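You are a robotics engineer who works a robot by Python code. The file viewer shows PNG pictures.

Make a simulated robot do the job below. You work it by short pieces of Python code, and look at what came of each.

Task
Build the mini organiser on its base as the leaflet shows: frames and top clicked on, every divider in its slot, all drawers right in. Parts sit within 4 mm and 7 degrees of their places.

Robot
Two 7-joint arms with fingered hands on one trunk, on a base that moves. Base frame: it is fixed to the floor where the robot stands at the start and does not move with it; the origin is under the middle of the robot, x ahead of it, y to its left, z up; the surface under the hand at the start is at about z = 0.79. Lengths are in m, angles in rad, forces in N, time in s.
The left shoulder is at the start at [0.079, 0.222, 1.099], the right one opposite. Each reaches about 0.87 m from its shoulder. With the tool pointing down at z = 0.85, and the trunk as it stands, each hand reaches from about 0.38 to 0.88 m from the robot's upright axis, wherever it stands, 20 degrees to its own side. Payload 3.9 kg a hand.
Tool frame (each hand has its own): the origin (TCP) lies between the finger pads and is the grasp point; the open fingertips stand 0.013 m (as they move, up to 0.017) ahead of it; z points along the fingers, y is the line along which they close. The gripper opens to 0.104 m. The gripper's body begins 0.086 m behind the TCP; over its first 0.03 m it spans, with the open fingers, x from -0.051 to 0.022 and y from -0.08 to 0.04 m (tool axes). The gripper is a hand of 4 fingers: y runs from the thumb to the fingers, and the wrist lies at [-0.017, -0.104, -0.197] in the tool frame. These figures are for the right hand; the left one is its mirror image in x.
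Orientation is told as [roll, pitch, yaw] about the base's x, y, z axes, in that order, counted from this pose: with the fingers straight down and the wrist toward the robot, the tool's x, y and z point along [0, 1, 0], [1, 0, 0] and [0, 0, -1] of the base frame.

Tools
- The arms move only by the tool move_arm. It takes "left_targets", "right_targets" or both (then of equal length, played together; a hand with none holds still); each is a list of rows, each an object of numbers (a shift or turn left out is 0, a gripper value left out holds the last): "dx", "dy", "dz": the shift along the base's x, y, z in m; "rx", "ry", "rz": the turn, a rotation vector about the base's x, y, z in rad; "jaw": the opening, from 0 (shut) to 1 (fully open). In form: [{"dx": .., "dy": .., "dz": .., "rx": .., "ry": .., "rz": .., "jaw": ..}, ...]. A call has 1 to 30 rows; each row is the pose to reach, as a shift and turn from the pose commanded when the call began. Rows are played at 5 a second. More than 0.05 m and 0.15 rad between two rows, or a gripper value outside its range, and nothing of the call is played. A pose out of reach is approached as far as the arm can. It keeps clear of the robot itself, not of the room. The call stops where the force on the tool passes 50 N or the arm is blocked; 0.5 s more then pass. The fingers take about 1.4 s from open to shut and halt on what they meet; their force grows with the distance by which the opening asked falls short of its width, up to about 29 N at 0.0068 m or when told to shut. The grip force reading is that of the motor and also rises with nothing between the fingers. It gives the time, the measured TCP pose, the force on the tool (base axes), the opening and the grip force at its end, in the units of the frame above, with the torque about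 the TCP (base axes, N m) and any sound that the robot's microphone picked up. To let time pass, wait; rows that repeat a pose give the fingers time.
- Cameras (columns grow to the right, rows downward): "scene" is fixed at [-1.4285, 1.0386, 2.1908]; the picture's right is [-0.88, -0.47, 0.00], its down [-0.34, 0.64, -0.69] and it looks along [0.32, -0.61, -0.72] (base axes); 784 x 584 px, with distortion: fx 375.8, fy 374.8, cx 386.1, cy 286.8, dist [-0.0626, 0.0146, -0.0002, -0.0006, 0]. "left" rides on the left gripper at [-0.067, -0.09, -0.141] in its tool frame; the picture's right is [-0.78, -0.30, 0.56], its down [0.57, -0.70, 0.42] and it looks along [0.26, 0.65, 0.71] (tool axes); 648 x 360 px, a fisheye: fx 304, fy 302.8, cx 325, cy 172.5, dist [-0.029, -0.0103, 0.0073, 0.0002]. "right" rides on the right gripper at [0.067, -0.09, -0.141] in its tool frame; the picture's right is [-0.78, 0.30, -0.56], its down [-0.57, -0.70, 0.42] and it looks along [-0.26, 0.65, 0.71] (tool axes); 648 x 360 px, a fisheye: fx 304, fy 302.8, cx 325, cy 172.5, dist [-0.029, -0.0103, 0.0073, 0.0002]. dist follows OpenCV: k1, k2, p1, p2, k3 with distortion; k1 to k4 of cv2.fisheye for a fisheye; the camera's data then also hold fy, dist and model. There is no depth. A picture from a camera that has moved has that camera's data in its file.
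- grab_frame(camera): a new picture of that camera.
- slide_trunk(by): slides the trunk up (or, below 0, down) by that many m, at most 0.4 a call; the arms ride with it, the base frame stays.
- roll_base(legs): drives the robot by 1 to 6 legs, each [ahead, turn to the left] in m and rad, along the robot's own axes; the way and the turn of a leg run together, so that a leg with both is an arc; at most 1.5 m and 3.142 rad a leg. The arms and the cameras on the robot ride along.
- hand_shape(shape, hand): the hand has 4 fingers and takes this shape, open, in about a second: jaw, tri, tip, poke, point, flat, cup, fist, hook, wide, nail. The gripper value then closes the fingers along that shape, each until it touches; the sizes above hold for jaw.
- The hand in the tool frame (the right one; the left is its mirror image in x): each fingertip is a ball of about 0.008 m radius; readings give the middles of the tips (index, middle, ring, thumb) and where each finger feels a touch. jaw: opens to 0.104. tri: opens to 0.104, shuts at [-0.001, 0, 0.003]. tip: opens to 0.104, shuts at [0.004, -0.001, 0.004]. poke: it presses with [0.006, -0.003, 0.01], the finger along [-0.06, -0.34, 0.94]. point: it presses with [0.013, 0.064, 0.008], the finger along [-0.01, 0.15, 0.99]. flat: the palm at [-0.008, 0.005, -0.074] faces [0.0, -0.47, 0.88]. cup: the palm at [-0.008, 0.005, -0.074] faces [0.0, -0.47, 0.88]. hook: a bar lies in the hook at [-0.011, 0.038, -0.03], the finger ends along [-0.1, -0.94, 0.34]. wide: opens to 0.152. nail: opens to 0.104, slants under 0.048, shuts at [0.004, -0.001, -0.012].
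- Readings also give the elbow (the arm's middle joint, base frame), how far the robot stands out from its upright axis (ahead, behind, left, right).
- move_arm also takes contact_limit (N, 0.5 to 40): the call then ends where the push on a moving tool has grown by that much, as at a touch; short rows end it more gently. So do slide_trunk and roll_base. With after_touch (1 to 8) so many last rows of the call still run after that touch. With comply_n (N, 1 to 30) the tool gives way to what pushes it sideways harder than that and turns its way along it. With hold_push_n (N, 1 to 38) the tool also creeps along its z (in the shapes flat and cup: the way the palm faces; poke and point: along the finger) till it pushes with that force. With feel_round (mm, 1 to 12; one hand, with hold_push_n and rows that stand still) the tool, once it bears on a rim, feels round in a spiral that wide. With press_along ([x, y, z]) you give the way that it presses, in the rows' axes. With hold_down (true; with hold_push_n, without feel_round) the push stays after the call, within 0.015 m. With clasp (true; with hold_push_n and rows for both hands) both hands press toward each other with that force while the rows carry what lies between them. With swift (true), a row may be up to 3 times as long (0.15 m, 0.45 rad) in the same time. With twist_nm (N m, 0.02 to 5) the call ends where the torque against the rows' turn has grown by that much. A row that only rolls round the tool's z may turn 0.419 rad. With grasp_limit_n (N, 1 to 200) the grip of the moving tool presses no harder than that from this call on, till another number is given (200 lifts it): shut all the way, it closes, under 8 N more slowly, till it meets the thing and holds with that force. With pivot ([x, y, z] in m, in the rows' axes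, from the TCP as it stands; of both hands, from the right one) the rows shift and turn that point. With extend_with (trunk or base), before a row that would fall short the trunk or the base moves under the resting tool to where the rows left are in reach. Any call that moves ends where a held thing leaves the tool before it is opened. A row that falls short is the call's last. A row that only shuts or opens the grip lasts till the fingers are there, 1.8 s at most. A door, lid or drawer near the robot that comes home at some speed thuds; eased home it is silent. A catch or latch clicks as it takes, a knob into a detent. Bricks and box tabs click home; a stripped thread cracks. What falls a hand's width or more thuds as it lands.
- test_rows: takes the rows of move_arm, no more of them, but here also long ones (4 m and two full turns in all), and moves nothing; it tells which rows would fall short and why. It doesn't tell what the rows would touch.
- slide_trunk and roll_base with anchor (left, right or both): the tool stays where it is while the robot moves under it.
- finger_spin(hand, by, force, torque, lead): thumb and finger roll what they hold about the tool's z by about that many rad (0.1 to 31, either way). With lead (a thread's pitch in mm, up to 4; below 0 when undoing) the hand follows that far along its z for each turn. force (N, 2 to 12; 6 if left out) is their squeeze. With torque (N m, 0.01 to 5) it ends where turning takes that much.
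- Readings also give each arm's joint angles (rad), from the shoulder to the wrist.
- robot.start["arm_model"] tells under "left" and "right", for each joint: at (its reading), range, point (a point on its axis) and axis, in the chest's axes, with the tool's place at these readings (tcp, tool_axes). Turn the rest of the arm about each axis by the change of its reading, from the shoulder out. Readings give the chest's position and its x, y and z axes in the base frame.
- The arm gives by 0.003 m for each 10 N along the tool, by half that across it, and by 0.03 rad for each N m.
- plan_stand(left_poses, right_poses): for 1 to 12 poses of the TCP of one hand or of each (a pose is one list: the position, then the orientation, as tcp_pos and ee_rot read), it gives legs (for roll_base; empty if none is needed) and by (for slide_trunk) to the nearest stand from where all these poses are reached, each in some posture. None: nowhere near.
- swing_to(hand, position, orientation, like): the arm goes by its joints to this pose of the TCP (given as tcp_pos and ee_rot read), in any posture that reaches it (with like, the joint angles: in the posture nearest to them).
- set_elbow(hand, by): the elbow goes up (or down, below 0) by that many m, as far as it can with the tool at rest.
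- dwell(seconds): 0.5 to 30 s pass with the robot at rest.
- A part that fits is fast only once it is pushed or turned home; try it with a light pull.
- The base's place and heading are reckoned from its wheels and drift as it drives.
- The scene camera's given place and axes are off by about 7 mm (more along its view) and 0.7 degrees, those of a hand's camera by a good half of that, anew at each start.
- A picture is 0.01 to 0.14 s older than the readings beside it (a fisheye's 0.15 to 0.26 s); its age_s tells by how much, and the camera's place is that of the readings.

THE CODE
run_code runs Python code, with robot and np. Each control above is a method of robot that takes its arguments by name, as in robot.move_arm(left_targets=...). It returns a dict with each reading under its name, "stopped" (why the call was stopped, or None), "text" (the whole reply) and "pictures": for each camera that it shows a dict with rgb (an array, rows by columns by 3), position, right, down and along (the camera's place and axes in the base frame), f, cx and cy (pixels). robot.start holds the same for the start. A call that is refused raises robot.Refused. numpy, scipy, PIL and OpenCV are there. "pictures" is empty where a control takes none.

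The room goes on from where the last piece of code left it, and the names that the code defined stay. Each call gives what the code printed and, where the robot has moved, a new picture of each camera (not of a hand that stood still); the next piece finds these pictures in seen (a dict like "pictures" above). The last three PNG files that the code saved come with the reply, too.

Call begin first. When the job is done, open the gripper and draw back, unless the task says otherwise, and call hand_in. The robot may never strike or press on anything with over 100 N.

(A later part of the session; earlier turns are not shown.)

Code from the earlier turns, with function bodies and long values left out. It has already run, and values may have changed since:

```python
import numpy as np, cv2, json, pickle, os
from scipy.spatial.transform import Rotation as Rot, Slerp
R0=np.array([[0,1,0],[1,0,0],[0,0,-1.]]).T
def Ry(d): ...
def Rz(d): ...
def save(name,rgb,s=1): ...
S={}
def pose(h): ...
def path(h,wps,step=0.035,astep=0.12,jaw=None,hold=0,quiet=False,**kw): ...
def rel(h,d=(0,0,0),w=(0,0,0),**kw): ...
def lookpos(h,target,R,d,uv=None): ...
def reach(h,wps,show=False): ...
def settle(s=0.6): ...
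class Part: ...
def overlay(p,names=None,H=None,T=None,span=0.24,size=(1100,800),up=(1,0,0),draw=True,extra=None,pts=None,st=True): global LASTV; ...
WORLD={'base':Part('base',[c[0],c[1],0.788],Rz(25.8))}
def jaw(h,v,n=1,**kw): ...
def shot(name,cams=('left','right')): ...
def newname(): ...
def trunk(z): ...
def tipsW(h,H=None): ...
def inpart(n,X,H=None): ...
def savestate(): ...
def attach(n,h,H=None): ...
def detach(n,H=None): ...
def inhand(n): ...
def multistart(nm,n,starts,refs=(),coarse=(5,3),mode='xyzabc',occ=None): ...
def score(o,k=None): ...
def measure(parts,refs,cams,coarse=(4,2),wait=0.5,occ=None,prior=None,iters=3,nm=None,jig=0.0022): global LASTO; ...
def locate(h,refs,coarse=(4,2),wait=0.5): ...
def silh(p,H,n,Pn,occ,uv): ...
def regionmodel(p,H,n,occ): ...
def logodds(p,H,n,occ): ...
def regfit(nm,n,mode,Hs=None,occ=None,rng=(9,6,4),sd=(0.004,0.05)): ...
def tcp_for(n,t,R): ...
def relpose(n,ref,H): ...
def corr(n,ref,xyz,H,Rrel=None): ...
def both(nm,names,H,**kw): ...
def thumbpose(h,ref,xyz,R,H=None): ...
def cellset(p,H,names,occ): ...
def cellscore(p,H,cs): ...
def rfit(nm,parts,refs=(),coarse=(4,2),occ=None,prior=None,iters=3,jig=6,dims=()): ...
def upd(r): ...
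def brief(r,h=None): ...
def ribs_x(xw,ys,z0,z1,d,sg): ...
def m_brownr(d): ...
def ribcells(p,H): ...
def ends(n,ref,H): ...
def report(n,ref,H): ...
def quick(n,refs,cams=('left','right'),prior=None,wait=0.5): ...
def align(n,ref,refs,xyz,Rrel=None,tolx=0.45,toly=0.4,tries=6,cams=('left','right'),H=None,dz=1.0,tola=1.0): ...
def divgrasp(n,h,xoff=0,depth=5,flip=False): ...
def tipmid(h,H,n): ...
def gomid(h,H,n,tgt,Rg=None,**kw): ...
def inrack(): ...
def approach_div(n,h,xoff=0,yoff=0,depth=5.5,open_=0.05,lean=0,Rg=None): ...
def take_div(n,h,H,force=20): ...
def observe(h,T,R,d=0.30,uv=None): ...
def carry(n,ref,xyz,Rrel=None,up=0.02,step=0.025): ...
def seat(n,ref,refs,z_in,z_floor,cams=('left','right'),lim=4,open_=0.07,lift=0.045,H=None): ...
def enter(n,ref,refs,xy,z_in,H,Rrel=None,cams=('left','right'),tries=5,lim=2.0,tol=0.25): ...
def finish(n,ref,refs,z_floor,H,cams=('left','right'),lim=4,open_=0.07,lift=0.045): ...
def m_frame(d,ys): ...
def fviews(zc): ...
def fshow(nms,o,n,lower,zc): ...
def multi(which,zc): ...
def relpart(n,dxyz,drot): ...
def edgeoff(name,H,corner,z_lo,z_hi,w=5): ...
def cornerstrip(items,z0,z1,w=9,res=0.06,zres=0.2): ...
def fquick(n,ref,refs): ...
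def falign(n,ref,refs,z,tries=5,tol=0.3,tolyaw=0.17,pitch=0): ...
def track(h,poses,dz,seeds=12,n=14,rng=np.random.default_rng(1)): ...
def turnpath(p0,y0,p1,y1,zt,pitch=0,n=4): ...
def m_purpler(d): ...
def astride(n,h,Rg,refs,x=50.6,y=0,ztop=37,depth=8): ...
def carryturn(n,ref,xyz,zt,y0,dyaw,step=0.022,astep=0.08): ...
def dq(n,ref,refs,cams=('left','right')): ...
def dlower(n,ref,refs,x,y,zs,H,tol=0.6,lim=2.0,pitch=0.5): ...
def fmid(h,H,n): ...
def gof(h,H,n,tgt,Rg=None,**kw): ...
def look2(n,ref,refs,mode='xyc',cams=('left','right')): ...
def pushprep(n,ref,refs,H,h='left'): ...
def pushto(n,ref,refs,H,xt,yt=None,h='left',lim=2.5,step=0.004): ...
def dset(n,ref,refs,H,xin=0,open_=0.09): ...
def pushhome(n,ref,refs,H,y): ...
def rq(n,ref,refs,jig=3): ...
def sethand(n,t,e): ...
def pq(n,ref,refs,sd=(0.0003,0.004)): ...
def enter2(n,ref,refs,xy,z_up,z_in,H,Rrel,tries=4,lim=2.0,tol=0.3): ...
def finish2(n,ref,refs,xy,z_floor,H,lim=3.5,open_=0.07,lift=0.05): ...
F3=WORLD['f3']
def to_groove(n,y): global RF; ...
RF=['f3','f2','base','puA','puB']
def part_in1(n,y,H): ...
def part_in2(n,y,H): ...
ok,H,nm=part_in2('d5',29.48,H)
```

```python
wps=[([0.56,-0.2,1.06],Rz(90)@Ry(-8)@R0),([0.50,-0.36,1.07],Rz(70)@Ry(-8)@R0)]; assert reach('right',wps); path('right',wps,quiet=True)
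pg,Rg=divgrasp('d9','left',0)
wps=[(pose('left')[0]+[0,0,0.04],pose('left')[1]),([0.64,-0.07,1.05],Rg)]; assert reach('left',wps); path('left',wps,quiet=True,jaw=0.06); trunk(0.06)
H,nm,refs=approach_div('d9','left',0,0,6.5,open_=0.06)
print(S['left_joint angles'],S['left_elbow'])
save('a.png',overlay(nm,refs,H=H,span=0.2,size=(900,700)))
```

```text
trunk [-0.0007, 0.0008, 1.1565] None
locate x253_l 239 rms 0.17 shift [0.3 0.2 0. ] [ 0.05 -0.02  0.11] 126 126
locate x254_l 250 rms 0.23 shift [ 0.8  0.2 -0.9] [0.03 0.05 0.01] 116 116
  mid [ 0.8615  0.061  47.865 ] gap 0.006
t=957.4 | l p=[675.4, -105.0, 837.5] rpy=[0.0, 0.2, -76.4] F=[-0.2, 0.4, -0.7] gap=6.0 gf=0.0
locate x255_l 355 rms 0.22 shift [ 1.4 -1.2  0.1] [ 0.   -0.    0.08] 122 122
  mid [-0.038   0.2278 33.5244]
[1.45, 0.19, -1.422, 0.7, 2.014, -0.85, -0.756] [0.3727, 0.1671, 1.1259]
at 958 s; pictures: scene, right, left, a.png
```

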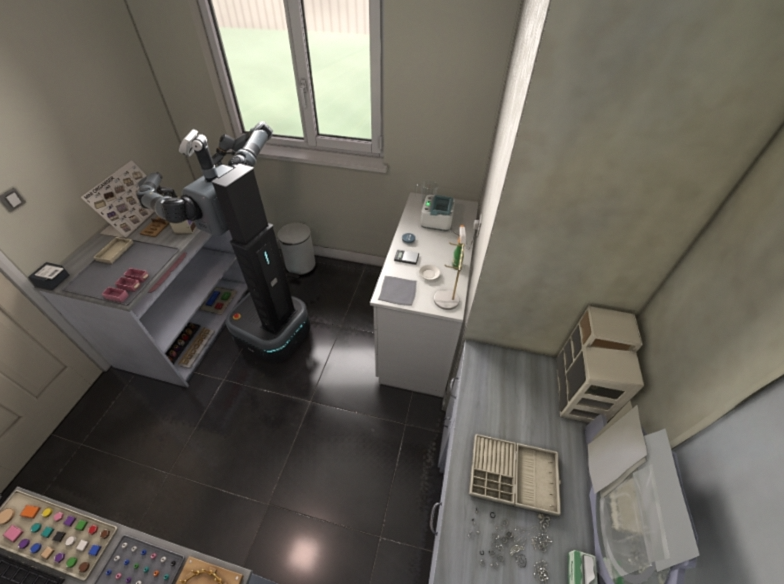

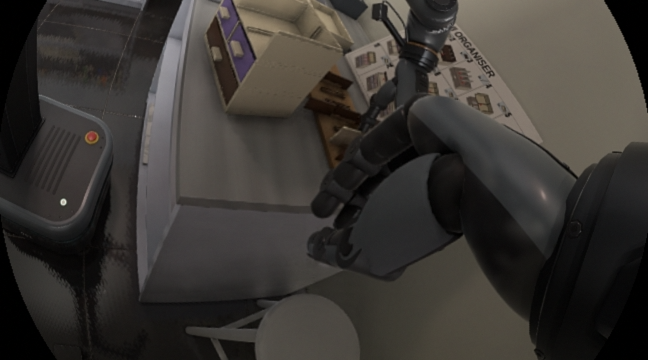

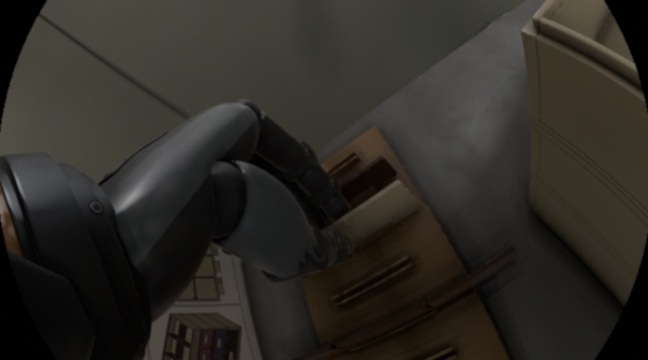

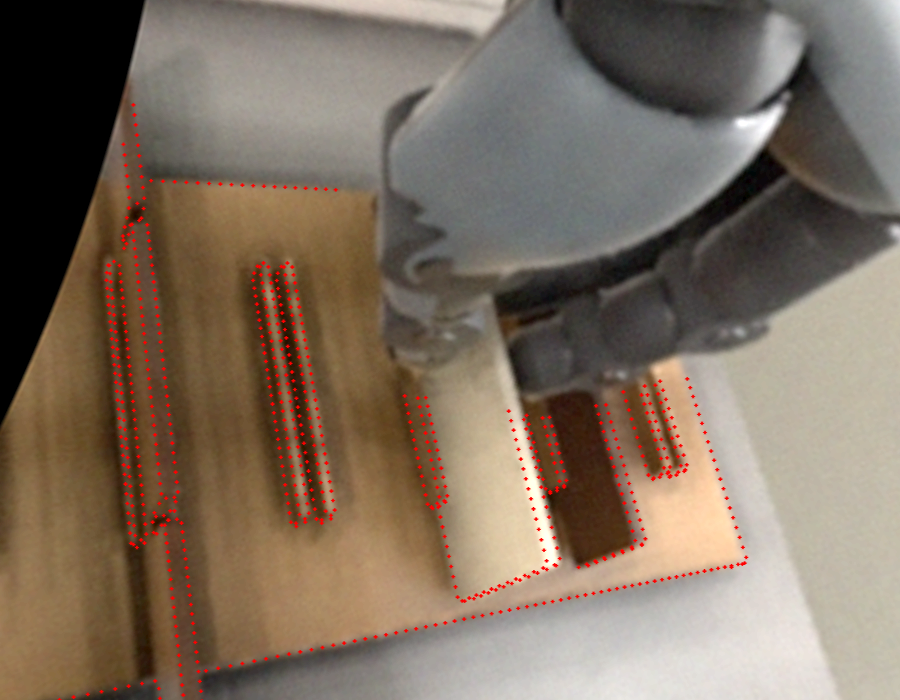

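```python
RF=['f3','f2','base','puA','puB','d5']
ok=take_div('d9','left',H)
if ok:
    H,nm=to_groove('d9',-29.48)
    save('a.png',both(nm,['d9','f3'],H,span=0.2))
```

```text
t=959.4 | l p=[675.1, -105.2, 837.5] rpy=[0.0, 0.2, -76.4] F=[-0.13, -0.14, 0.01] gap=1.3 gf=9.7 | touch [[-8, 2, 3], [11, 1, 3], None, [0, -2, 2]]
t=960.8 | l p=[676.0, -107.6, 850.6] rpy=[0.0, 0.2, -76.4] F=[-0.2, -0.9, -0.3] gap=1.2 gf=9.8 | touch [[-8, 2, 3], [11, 2, 3], None, [0, -1, 3]]
t=962.8 | l p=[676.3, -105.8, 895.1] rpy=[0.0, 0.2, -76.4] F=[0.13, -0.32, 0.12] gap=0.1 gf=19.7 | touch [[-8, 2, 3], [11, 0, 3], None, [1, -1, 3]]
trunk [0.0023, 0.0003, 1.2758] None
t=968.6 | l p=[476.2, -64.5, 976.8] rpy=[-0.2, 0.1, -64.3] F=[0.0, 0.0, 0.1] gap=0.2 gf=20.1 | touch [[-7, 1, 3], [11, 1, 3], None, [0, -1, 4]]
[1.7, 0.822, -1.986, 2.061, 0.852, -0.379, 0.958]
[  55.7196 -143.6543  156.8264]
measure ['x256_l', 'x256_r'] [(243, 0.11), (315, 0.13)] shift [[-1.1, 0.1, -0.4], [-0.7, 0.1, -0.8]] 458 462 446 466 438 470 444 470 458 466
   d9 [475.9 -61.3 940.7] [ 4.26  0.67 26.99] moved [ 0.  -0.  -0.9] [ 0.8 -0.8  2.8] se [0.2 0.2 0.2 7.4 4.3 4.5]
   rel [ -6.4  -26.68  59.22] [4.26 0.67 1.4 ] ends [-58.17 -27.95  59.82] [ 45.38 -25.42  58.62]
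t=[ 1.1 -2.  36.2] R=[-175.7   -0.4   -1.2]
at 972 s; pictures: scene, right, left, a.png
```

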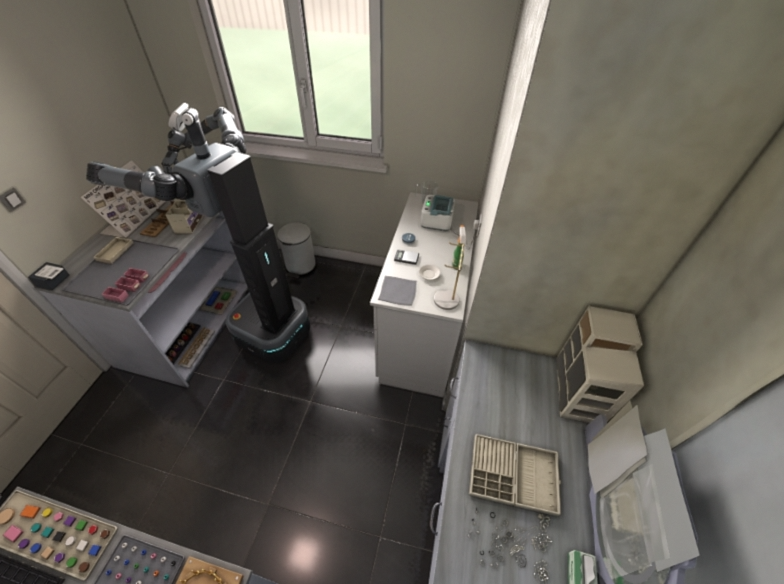

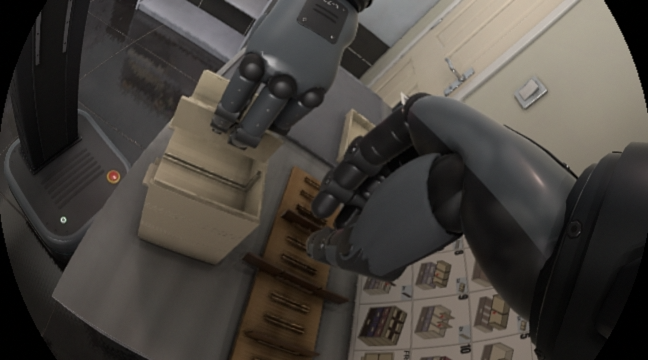

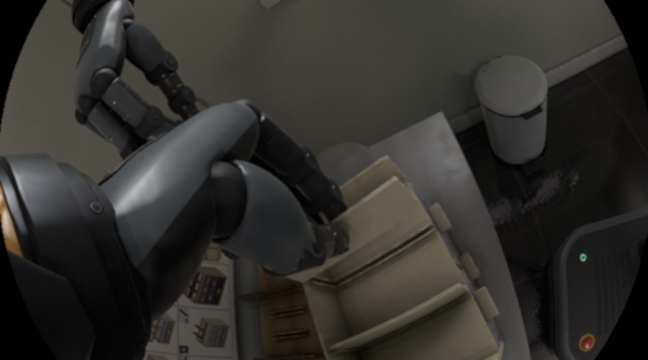

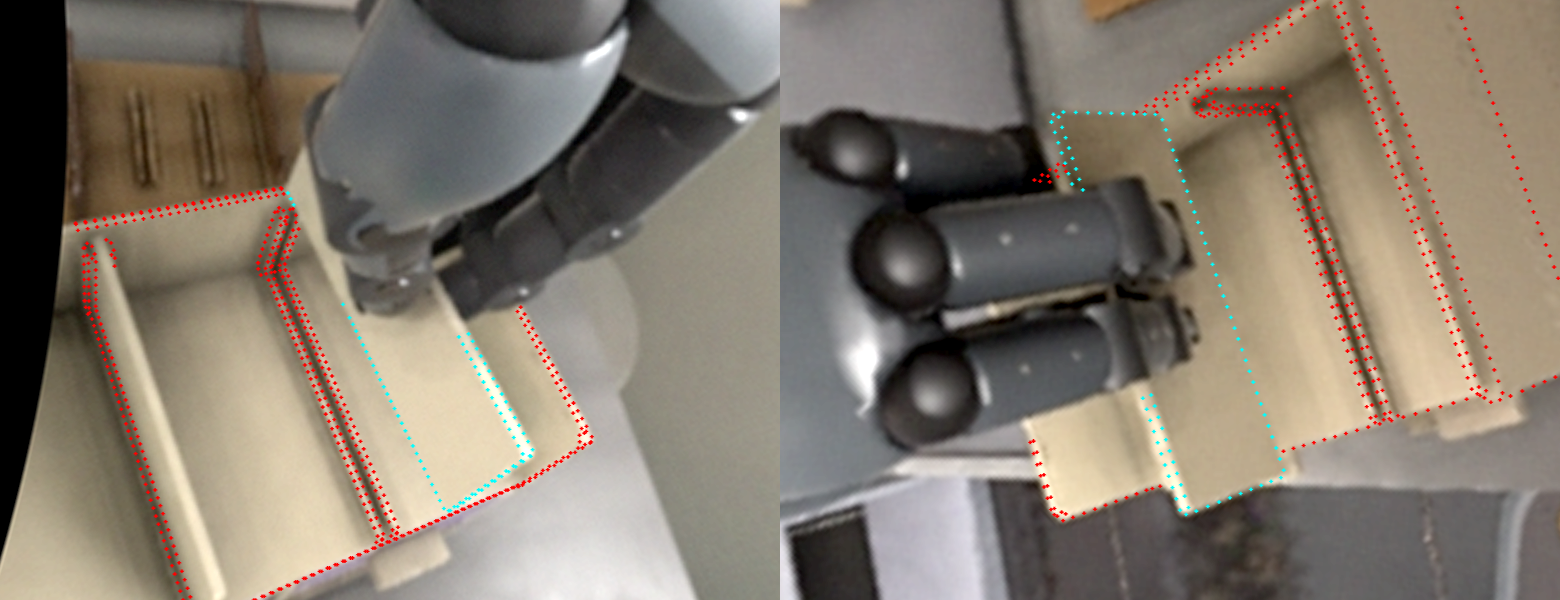

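```python
ok,H,nm=part_in1('d9',-29.48,H); print(ok)
save('a.png',both(nm,['d9','f3'],H,span=0.16))
```

```text
measure ['x257_l', 'x257_r'] [(247, 0.13), (317, 0.15)] shift [[-0.9, 1.1, -0.1], [-1.7, 0.3, -0.5]] 447 447 430 430 444 444 444
   d9 [478.7 -62.3 939.5] [-0.25  2.32 25.58] moved [-0.1  0.1  0.1] [-0.1 -0.  -0.1] se [0.2 0.2 0.2 7.2 4.3 5.4]
    t=[ 1.  -1.9 36.3] R=[-175.8   -0.5   -1.3]
   rel [ -4.35 -28.8   58.05] [-0.25  2.32 -0.01] ends [-56.1  -28.79  60.14] [ 47.4  -28.81  55.95]
measure ['x258_l', 'x258_r'] [(251, 0.13), (317, 0.14)] shift [[-0.9, 0.4, -0.3], [-1.8, -0.0, -0.8]] 449 449 450 450
   d9 [479.7 -63.6 929.4] [ 0.05  1.86 25.36] moved [ 0.3 -0.  -0.3] [0.3 0.5 0.2] se [0.2 0.2 0.2 5.6 4.  4.2]
    t=[ 1.3 -2.  36. ] R=[-175.5    0.    -1.1] F [0.5, 0.6, 0.7]   rel [ -3.96 -30.37  47.91] [ 0.05  1.86 -0.23] ends [-55.72 -30.17  49.59] [ 47.81 -30.58  46.23]
measure ['x259_l', 'x259_r'] [(245, 0.12), (317, 0.15)] shift [[-1.5, 1.0, -1.8], [-1.7, -0.1, -0.9]] 395 436 373 428
   d9 [478.1 -63.  929.8] [ 0.43  2.4  25.97] moved [ 0.1 -0.  -0. ] [-0.1 -0.  -0.1] se [0.2 0.2 0.1 3.3 2.7 2.8]
    t=[ 1.4 -2.  36. ] R=[-175.5   -0.    -1.2] F [-0.1, -0.4, -0.4]   rel [ -5.16 -29.21  48.28] [0.43 2.4  0.38] ends [-56.91 -29.55  50.45] [ 46.58 -28.87  46.11]
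measure ['x260_l', 'x260_r'] [(249, 0.13), (318, 0.14)] shift [[-1.6, -0.6, 0.0], [-1.8, -0.3, -0.9]] 432 432 429 429
   d9 [479.3 -63.2 929.6] [-0.02  2.39 25.51] moved [-0.   0.   0.1] [-0.   0.  -0.1] se [0.2 0.2 0.2 3.3 2.7 2.8]
    t=[ 1.3 -2.  36.1] R=[-175.6    0.    -1.2] F [0.3, -0.5, 0.3]   rel [ -4.13 -29.84  48.15] [-0.02  2.39 -0.08] ends [-55.87 -29.77  50.31] [ 47.62 -29.92  45.98]
measure ['x261_l', 'x261_r'] [(271, 0.15), (312, 0.13)] shift [[-1.0, -0.1, -1.2], [-1.7, -0.0, -1.1]] 422 422 421 421
   d9 [478.7 -63.3 914.1] [-0.38  2.64 25.72] moved [-0.2  0.1  0.1] [-0.3 -0.2 -0.2] se [0.4 0.2 0.2 6.2 4.7 4.6]
    t=[ 1.1 -1.8 36.2] R=[-175.9   -0.2   -1.5] F [-0.5, 0.5, 0.6]   rel [ -4.76 -29.68  32.55] [-0.38  2.64  0.13] ends [-56.5  -29.79  34.94] [ 46.97 -29.56  30.17]
True
at 979 s; pictures: scene, left, a.png
```

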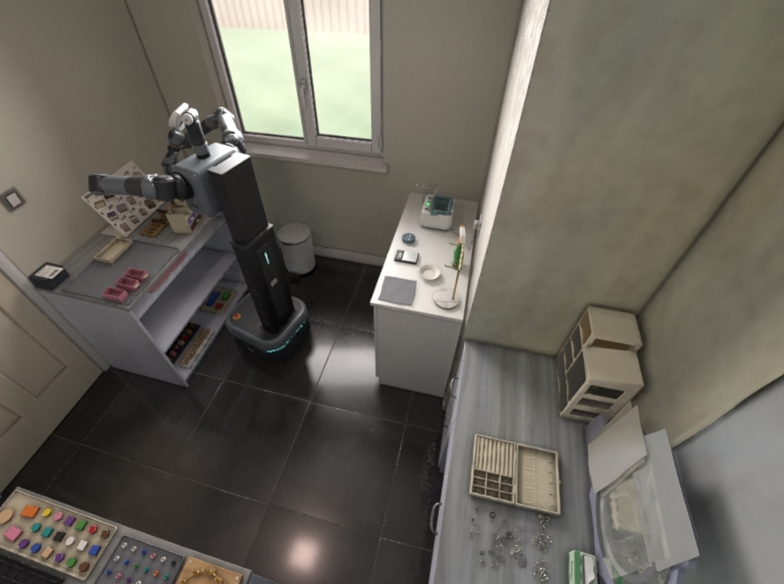

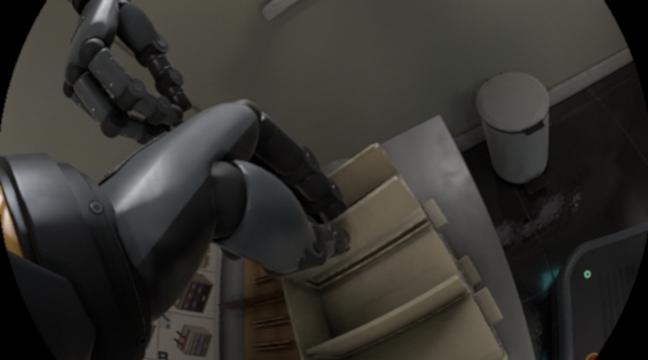

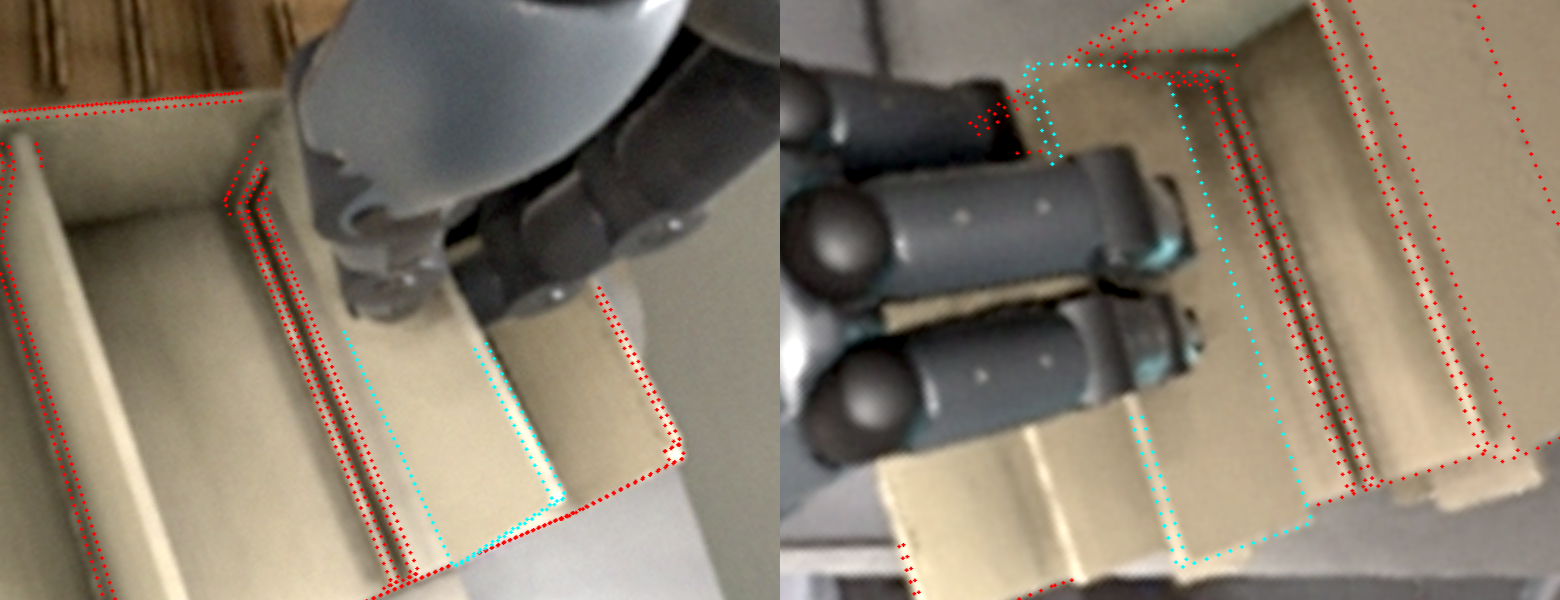

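```python
ok,H,nm=part_in2('d9',-29.48,H); print(ok)
save('a.png',both(nm,['d9','d5','f3'],H,span=0.18))
if ok:
    rel('left',[-0.02,0.10,0.03],quiet=True)
    Ro=Rz(48)@Ry(-22)@R0; po=lookpos('right',F3.pt([-30,0,30]),Ro,0.28,(215,160)); print(inpart('f3',po))
    wps=[(F3.pt([0,-170,140]),Rz(75)@Ry(-15)@R0),(po,Ro)]
    if reach('right',wps):
        path('right',wps,hold=1,quiet=True); settle(0.6); nm=shot(newname(),('right',))
        H,_=measure({'d5':'xz','d9':'xz'},['f3','f2','base','puA','puB'],('right',),nm=nm,jig=0,coarse=(2,)); report('d5','f3',H); report('d9','f3',H)
        save('b.png',np.hstack([overlay(nm[0],['d5','d9','f3'],H=H,size=(850,750),span=0.17,T=F3.pt([-20,0,25]),up=(0,0,1),draw=d) for d in (False,True)]))
```

```text
measure ['x262_l', 'x262_r'] [(270, 0.17), (292, 0.15)] shift [[-0.8, 0.2, -1.3], [-1.6, -0.3, -0.9]] 383 383 383 383
   d9 [479.2 -63.1 899.2] [-0.51  2.69 25.58] moved [-0.3  0.1 -0.1] [-0.2 -0.   0.2] se [0.4 0.3 0.2 7.6 4.8 4.2]
    t=[ 0.8 -1.8 36.1] R=[-176.1   -0.2   -1.3] F [0.8, -0.6, -0.1]   rel [ -4.23 -29.73  17.67] [-0.51  2.69 -0.01] ends [-55.96 -29.72  20.11] [ 47.51 -29.74  15.24]
measure ['x263_l', 'x263_r'] [(290, 0.15), (292, 0.15)] shift [[-1.0, -0.2, -0.1], [-1.8, -0.3, -0.9]] 348 348 334 334
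   d9 [479.6 -62.9 892.1] [-0.1   2.3  25.99] moved [ 0.1 -0.  -0.2] [-0.1  0.5 -0.4] se [0.5 0.3 0.2 7.3 4.8 4.2]
    t=[ 0.9 -1.8 35.9] R=[-176.2    0.2   -1.7] F [-0.8, 0.5, 0.1]   rel [ -3.77 -29.69  10.61] [-0.1  2.3  0.4] ends [-55.52 -30.05  12.69] [ 47.98 -29.33   8.53]
measure ['x264_l', 'x264_r'] [(276, 0.15), (282, 0.15)] shift [[-0.8, 0.2, -0.3], [-1.7, -0.4, -0.9]] 357 357 344 344
   d9 [479.6 -62.  889.5] [ 0.33 -0.29 25.84] moved [-0.  -0.1 -0.3] [-0.1  0.3 -0.1] se [0.4 0.3 0.2 8.4 3.9 3.6]
    t=[ 0.8 -1.9 35.6] R=[-176.3    0.5   -1.8] F [-0.8, -1.0, 0.6]   rel [ -3.38 -28.89   8.02] [ 0.33 -0.29  0.25] ends [-55.18 -29.11   7.76] [ 48.41 -28.67   8.29]
t=985.1 | STOP: stopped in row 2 (left hand): the force on the tool changed by as much as was asked; the commanded pose now li | l p=[479.9, -61.9, 925.1] rpy=[0.0, -3.3, -66.1] F=[0.8, -0.7, 0.8] gap=0.3 gf=20.4 | touch [[-7, 2, 3], [12, 0, 3], None, [1, -2, 3]]
measure ['x265_l', 'x265_r'] [(278, 0.14), (284, 0.14)] shift [[-0.7, 0.2, -0.2], [-1.8, -0.3, -0.8]] 357 357 346 346
   d9 [480.1 -62.1 889.6] [ 0.33 -0.35 25.83] moved [ 0.1  0.  -0.1] [0.  0.1 0. ] se [0.5 0.3 0.2 8.4 4.1 3.7]
    t=[ 1.  -1.9 35.5] R=[-176.3    0.6   -1.8] F [0.2, 0.4, 1.7]   rel [ -3.04 -29.24   8.07] [ 0.33 -0.35  0.24] ends [-54.83 -29.46   7.74] [ 48.75 -29.03   8.39]
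t=989.3 | l p=[479.7, -61.8, 976.3] rpy=[-0.1, -3.3, -66.1] F=[-0.3, 0.9, -0.4] gap=8.0 gf=0.1
measure ['x266_l', 'x266_r'] [(234, 0.11), (333, 0.15)] shift [[-1.7, 0.4, -1.1], [-1.7, -0.4, -1.0]] 418 418 388 389
   d9 [479.8 -62.  889.4] [ 0.    0.   25.59] moved [-0.4  0.3  0.5] [0. 0. 0.] se [0.5 0.2 0.1 0.  0.  0. ]
   rel [ -3.25 -28.99   7.9 ] [0. 0. 0.] ends [-55.04 -28.99   7.9 ] [ 48.55 -28.99   7.9 ]
True
[ -82.4492 -109.7544   99.0617]
measure ['x267_r'] [(398, 0.15)] shift [[-2.1, 0.0, -0.0]] 377 451 377 446
   d5 [452.5  -9.1 888.3] [ 0.    0.   25.59] moved [-2.4  0.  -0.6] [0. 0. 0.] se [0.2 0.  0.1 0.  0.  0. ]
   d9 [479.9 -62.4 890. ] [ 0.    0.   25.59] moved [-0.2  0.   1.1] [0. 0. 0.] se [0.2 0.  0.2 0.  0.  0. ]
   rel [-4.99 30.52  6.75] [0. 0. 0.] ends [-56.79  30.52   6.75] [46.8  30.52  6.75]
   rel [ -3.24 -29.38   8.47] [0. 0. 0.] ends [-55.04 -29.38   8.47] [ 48.55 -29.38   8.47]
at 995 s; pictures: scene, right, left, a.png, b.png
```

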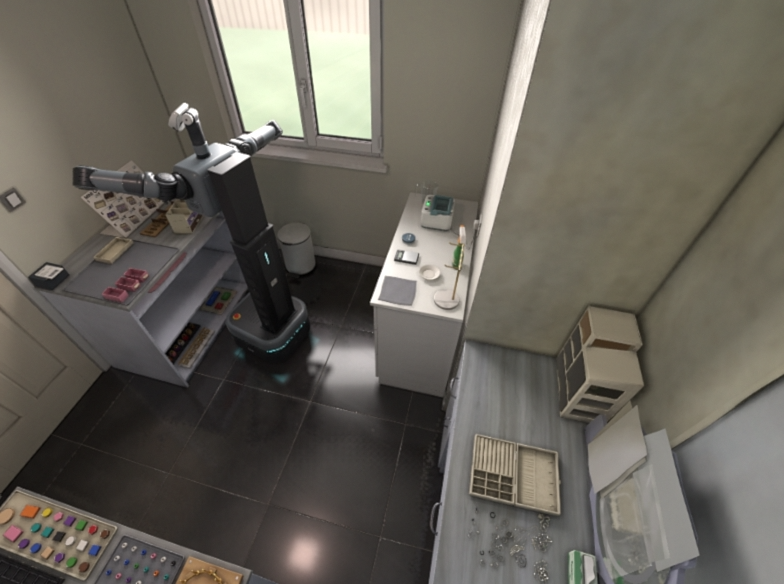

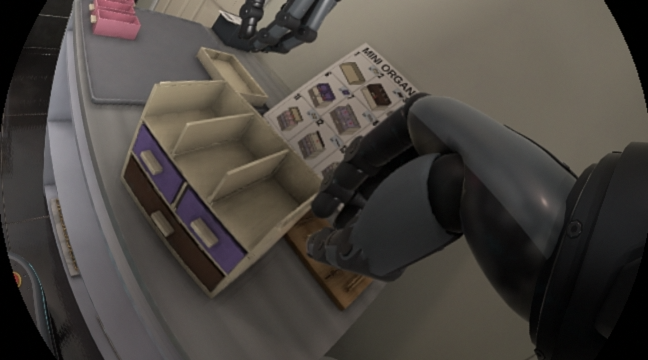

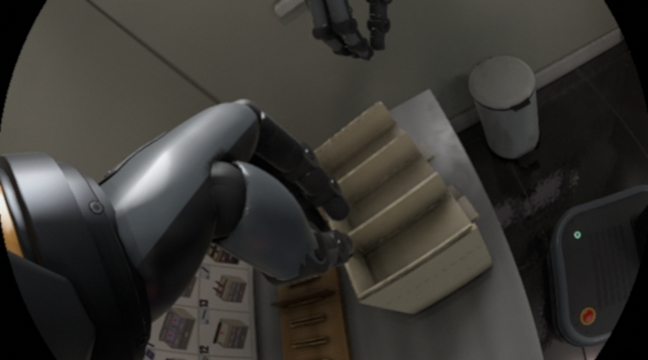

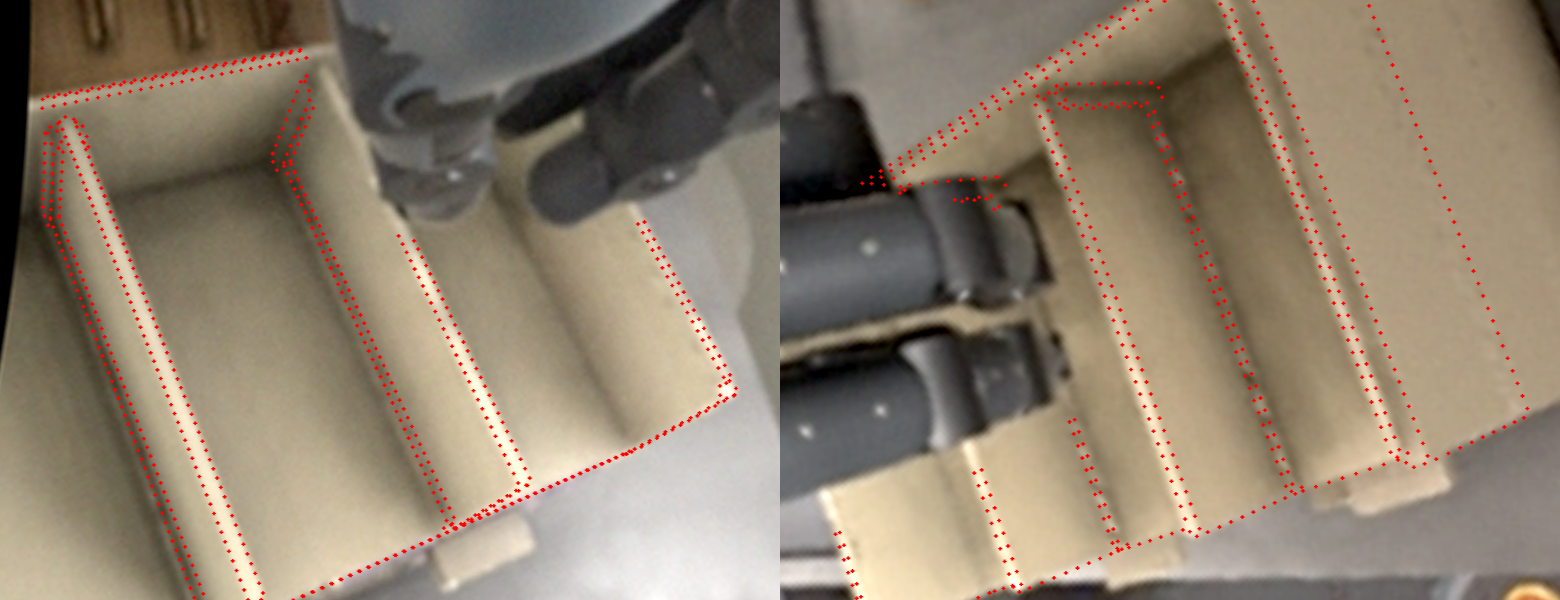

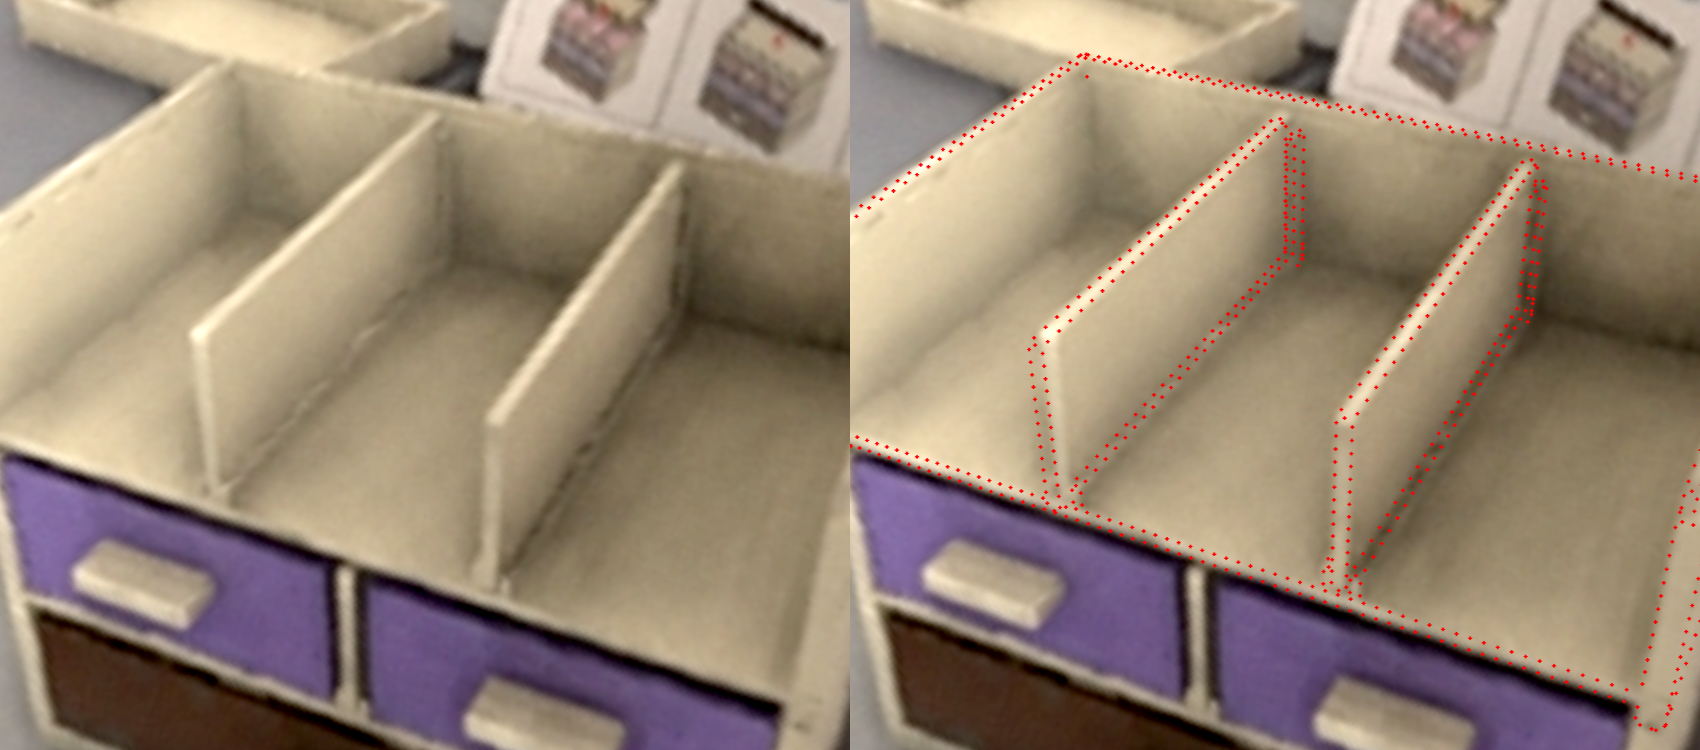

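```python
WORLD['d5']=Part('pa',F3.pt([-2.9,29.48,7.7]),F3.R); WORLD['d9']=Part('pa',F3.pt([-3.1,-29.48,7.7]),F3.R); savestate()
P=WORLD['k1']; Rg=P.R@Rz(180)@R0; pg=P.pt([50.6,0,32])
wps=[([0.45,0.22,0.99],Rz(-115)@R0),([pg[0],pg[1],0.92],Rg)]
pe=F3.pt([12,-59,39])
full=wps+[(pg,Rg),([pg[0],pg[1],0.93],Rg),([0.45,0.2,0.99],Rz(-162)@Ry(-5)@R0),([pe[0],pe[1],0.99],Rz(-158)@Ry(-8)@R0),(pe,Rz(-158)@Ry(-8)@R0)]
print(reach('left',full,show=True)); print(S['left_joint angles'],S['chest position'])
for dz in (0.12,0.15,0.18):
    print(dz,[(float(a[0]),np.round(a[1],1).tolist(),np.round(a[2],1).tolist()) for a in track('left',full[2:],dz,seeds=10)[:3]])
```

```text
every row is in reach
left 
True
[1.815, 1.189, -2.178, 2.29, 0.843, -0.213, 0.777] [0.0003, 0.0006, 1.2743]
0.12 [(0.322, [1.1, 1.4, -1.8, 1.3, -1.1, 1.5, 0.2], [1.5, 0.1, -2.0, 0.5, -0.4, 1.6, 0.9]), (0.309, [1.2, 1.4, -1.7, 1.6, 2.0, -1.5, -2.6], [1.5, 0.2, -1.3, 0.8, 2.3, -1.7, -1.9]), (0.256, [0.8, 1.4, -1.3, 1.2, -1.3, 1.7, 0.2], [1.5, 0.1, -2.0, 0.5, -0.4, 1.6, 0.9])]
0.15 [(0.341, [1.1, 1.3, -1.8, 1.2, -1.1, 1.5, 0.1], [1.5, 0.1, -2.0, 0.4, -0.4, 1.7, 0.8]), (0.307, [0.8, 1.3, -1.4, 1.2, -1.3, 1.6, 0.2], [1.5, 0.1, -2.0, 0.4, -0.4, 1.7, 0.8]), (0.306, [0.8, 1.3, -1.3, 1.6, 1.8, -1.6, -2.6], [1.4, 0.1, -1.3, 0.8, 2.2, -1.7, -1.9])]
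0.18 [(0.336, [0.7, 1.3, -1.2, 1.5, 1.8, -1.6, -2.6], [1.4, 0.0, -1.3, 0.6, 2.2, -1.7, -2.0]), (0.141, [0.7, 1.2, -1.2, 1.1, -1.4, 1.6, 0.2], [1.4, -0.1, -2.3, 0.2, -0.1, 1.7, 0.7]), (0.141, [0.9, 1.2, -1.6, 1.1, -1.2, 1.5, 0.1], [1.4, -0.1, -2.4, 0.2, -0.1, 1.7, 0.7])]
at 995 s; pictures: scene
```

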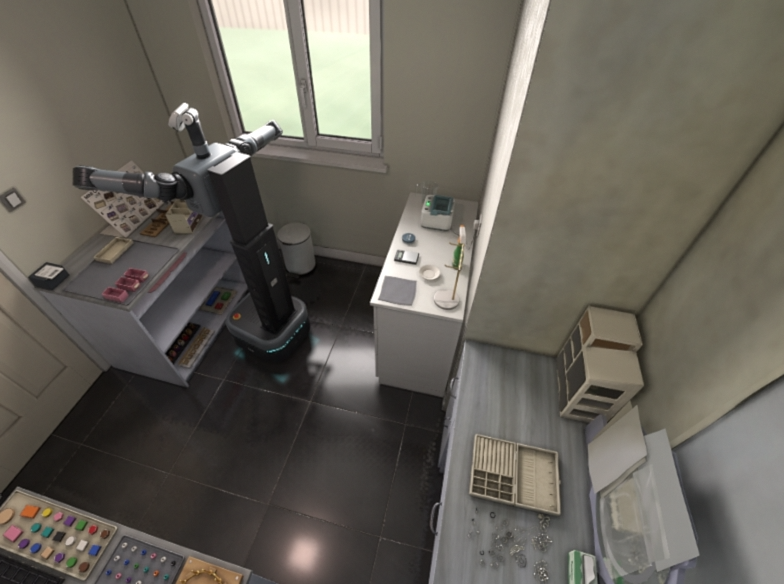

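```python
path('left',wps,hold=1,jaw=0.11); print(S['left_joint angles']); settle(0.6)
H,nm=measure({'k1':'xyc','k2':'xyc','k3':'xyc'},[],('left',),jig=0,prior={k:[0.002]*3+[0.02]*3 for k in('k1','k2','k3')})
save('a.png',overlay(nm[0],['k2','k1','k3'],H=H,span=0.28,size=(900,700)))
P=WORLD['k1']; Rg=P.R@Rz(180)@R0
H,nm=astride('k1','left',Rg,['k1','k2','k3'],y=0.7,depth=8)
save('b.png',overlay(nm,['k1','k2'],H=H,span=0.2,size=(900,700)))
```

```text
t=1000.3 | l p=[404.7, 438.3, 917.2] rpy=[-0.1, -0.2, -166.6] F=[0.5, -0.9, -0.2] gap=11.4 gf=0.1
[1.382, 1.484, -1.85, 1.691, 2.105, -1.545, -2.623]
measure ['x268_l'] [(490, 0.13)] shift [[-0.4, -0.0, 0.1]] 435 435 435 435
   k1 [355.1 426.2 794.3] [ 0.    0.   13.66] moved [-0.1  1.3  0. ] [ 0.  0. -0.] se [0.8 0.8 0.  0.  0.  1.7]
   k2 [339.3 492.2 794.3] [ 0.    0.   13.53] moved [-0.1  1.5  0. ] [ 0.   0.  -0.2] se [0.8 0.8 0.  0.  0.  1.7]
   k3 [333.7 570.3 794.3] [   0.      0.   -167.15] moved [-1.8  0.8  0. ] [0. 0. 0.] se [0.8 0.8 0.  0.  0.  1.8]
locate x269_l 597 rms 0.11 shift [0.7 0.3 0.1] [-0.04 -0.12 -0.05] 529 529
locate x270_l 609 rms 0.11 shift [ 1.1 -0.4 -0.6] [ 0.1  -0.03 -0.13] 532 532
  mid [50.8099  0.3963 48.6724] gap 0.0114
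t=1006.8 | l p=[403.9, 439.2, 826.6] rpy=[0.1, -0.1, -166.5] F=[0.0, 0.7, 1.0] gap=11.4 gf=0.1
locate x271_l 641 rms 0.12 shift [-1.2  0.1  0.4] [ 0.04 -0.11 -0.07] 546 546
  mid [49.8845  0.9526 28.961 ] [  0.0455   0.061  179.77  ]
at 1007 s; pictures: scene, left, a.png, b.png
```

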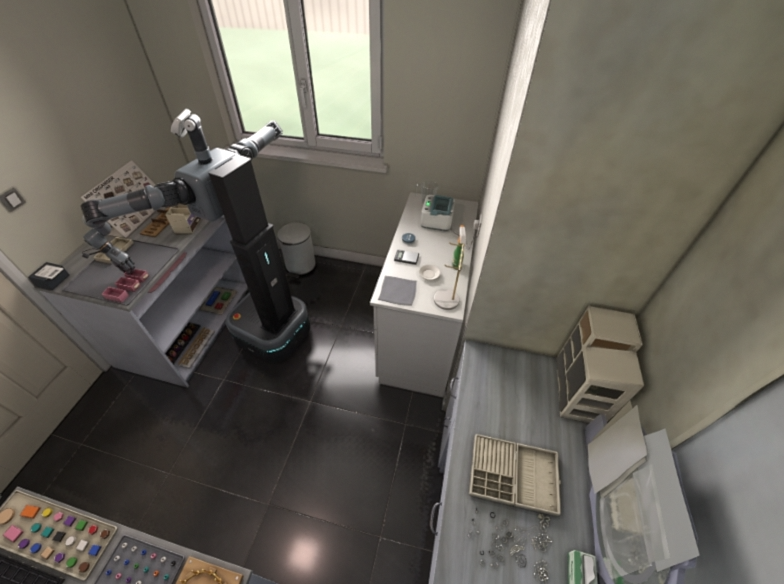

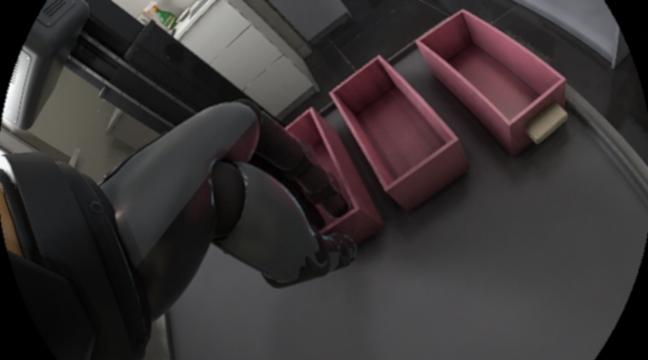

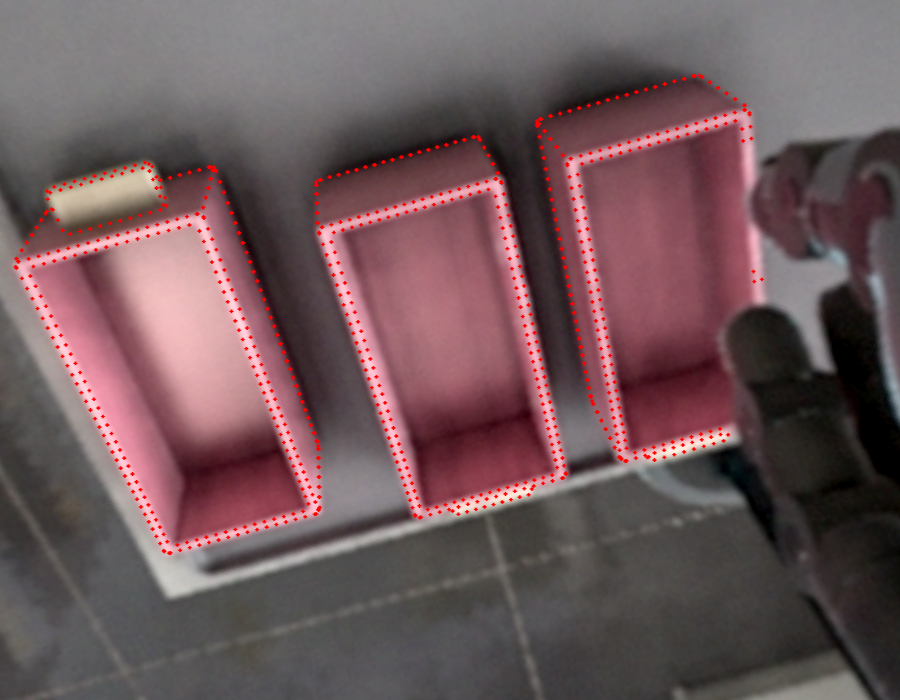

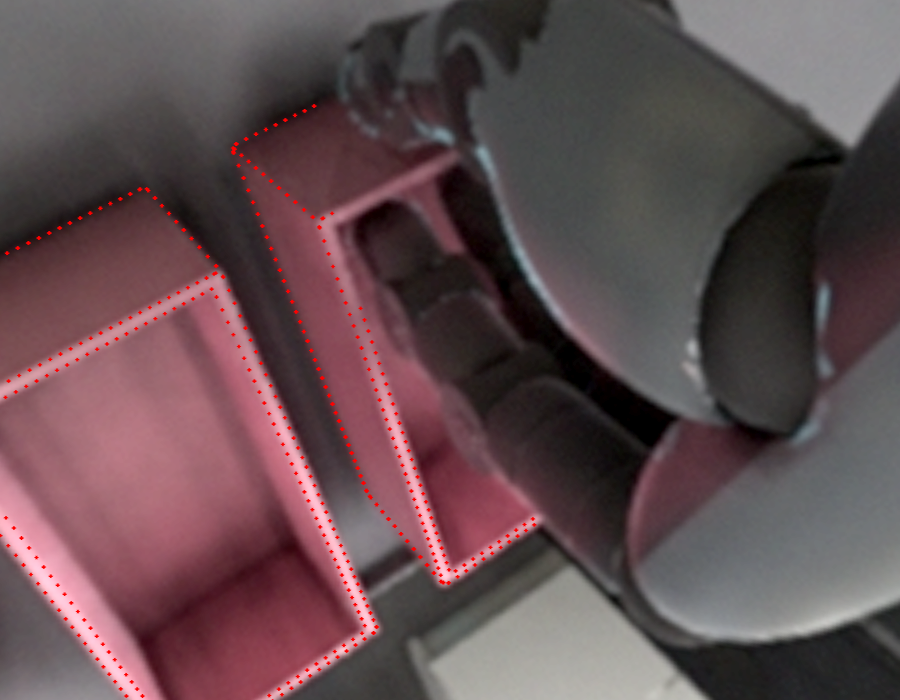

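```python
def dtake(n,H,refs):
    r=jaw('left',0.0,3,grasp_limit_n=200); brief(r,'left'); attach(n,'left',H); print(inhand(n))
    r=rel('left',[0,0,0.022],step=0.004,hold=1,contact_limit=5)
    P0=WORLD[n].copy(); piv=np.array([0,0,0.003]); settle(1.2); nm=shot(newname(),('left',))
    multistart(nm,n,[([-a,0,-b],piv) for a,b in [(0,0),(4,3),(8,4),(4,0),(12,5)]],refs=refs)
    H,nm=measure({n:'xyzabc'},refs,('left',),jig=3,nm=nm); print(inhand(n), np.round(inpart(n,tipsW('left',H),H)[[0,1,3]],1).tolist())
    H,nm=quick(n,refs,('left',),wait=2.0); print(); return H,nm
H,nm=dtake('k1',H,['k2','k3'])
save('a.png',overlay(nm[0],['k1','k2'],H=H,span=0.2,size=(900,700)))
```

```text
t=1009.1 | l p=[404.1, 439.3, 827.0] rpy=[-0.1, -0.2, -166.5] F=[0.02, 0.04, 0.08] gap=0.0 gf=28.7 | touch [[-7, 1, 3], [11, 1, 3], None, [0, -2, 2]]
t=[ 1.6 49.6 32.9] R=[-180.    -0.1  -90.2]
t=1010.7 | l p=[402.4, 440.3, 849.6] rpy=[0.1, 0.0, -166.5] F=[-0.1, 0.4, -1.4] gap=0.0 gf=28.6 | touch [[-7, 1, 3], [11, 1, 2], None, [0, 0, 3]]
multistart [(122, [-4, 0, -3]), (122, [0, 0, 0]), (118, [-4, 0, 0]), (78, [-8, 0, -4]), (77, [-12, 0, -5])]
measure ['x272_l'] [(601, 0.12)] shift [[-0.6, 0.4, -0.4]] 482 481 505 501 505 505 505
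   k1 [359.7 424.9 809.8] [-0.93 -8.55 16.09] moved [ 3.7  5.3 19. ] [ 8.2 -2.3  1.4] se [0.2 0.7 0.7 6.2 2.4 1.7]
t=[ 4.1 45.2 39.5] R=[179.2   8.5 -92.6] [[43.9, 9.2, 29.1], [42.9, -9.3, 30.6], [56.8, 1.2, 29.8]]
x273_l [0.12] t=[ 4.1 45.2 39.5] R=[179.2   8.5 -92.6]
at 1014 s; pictures: scene, left, a.png
```

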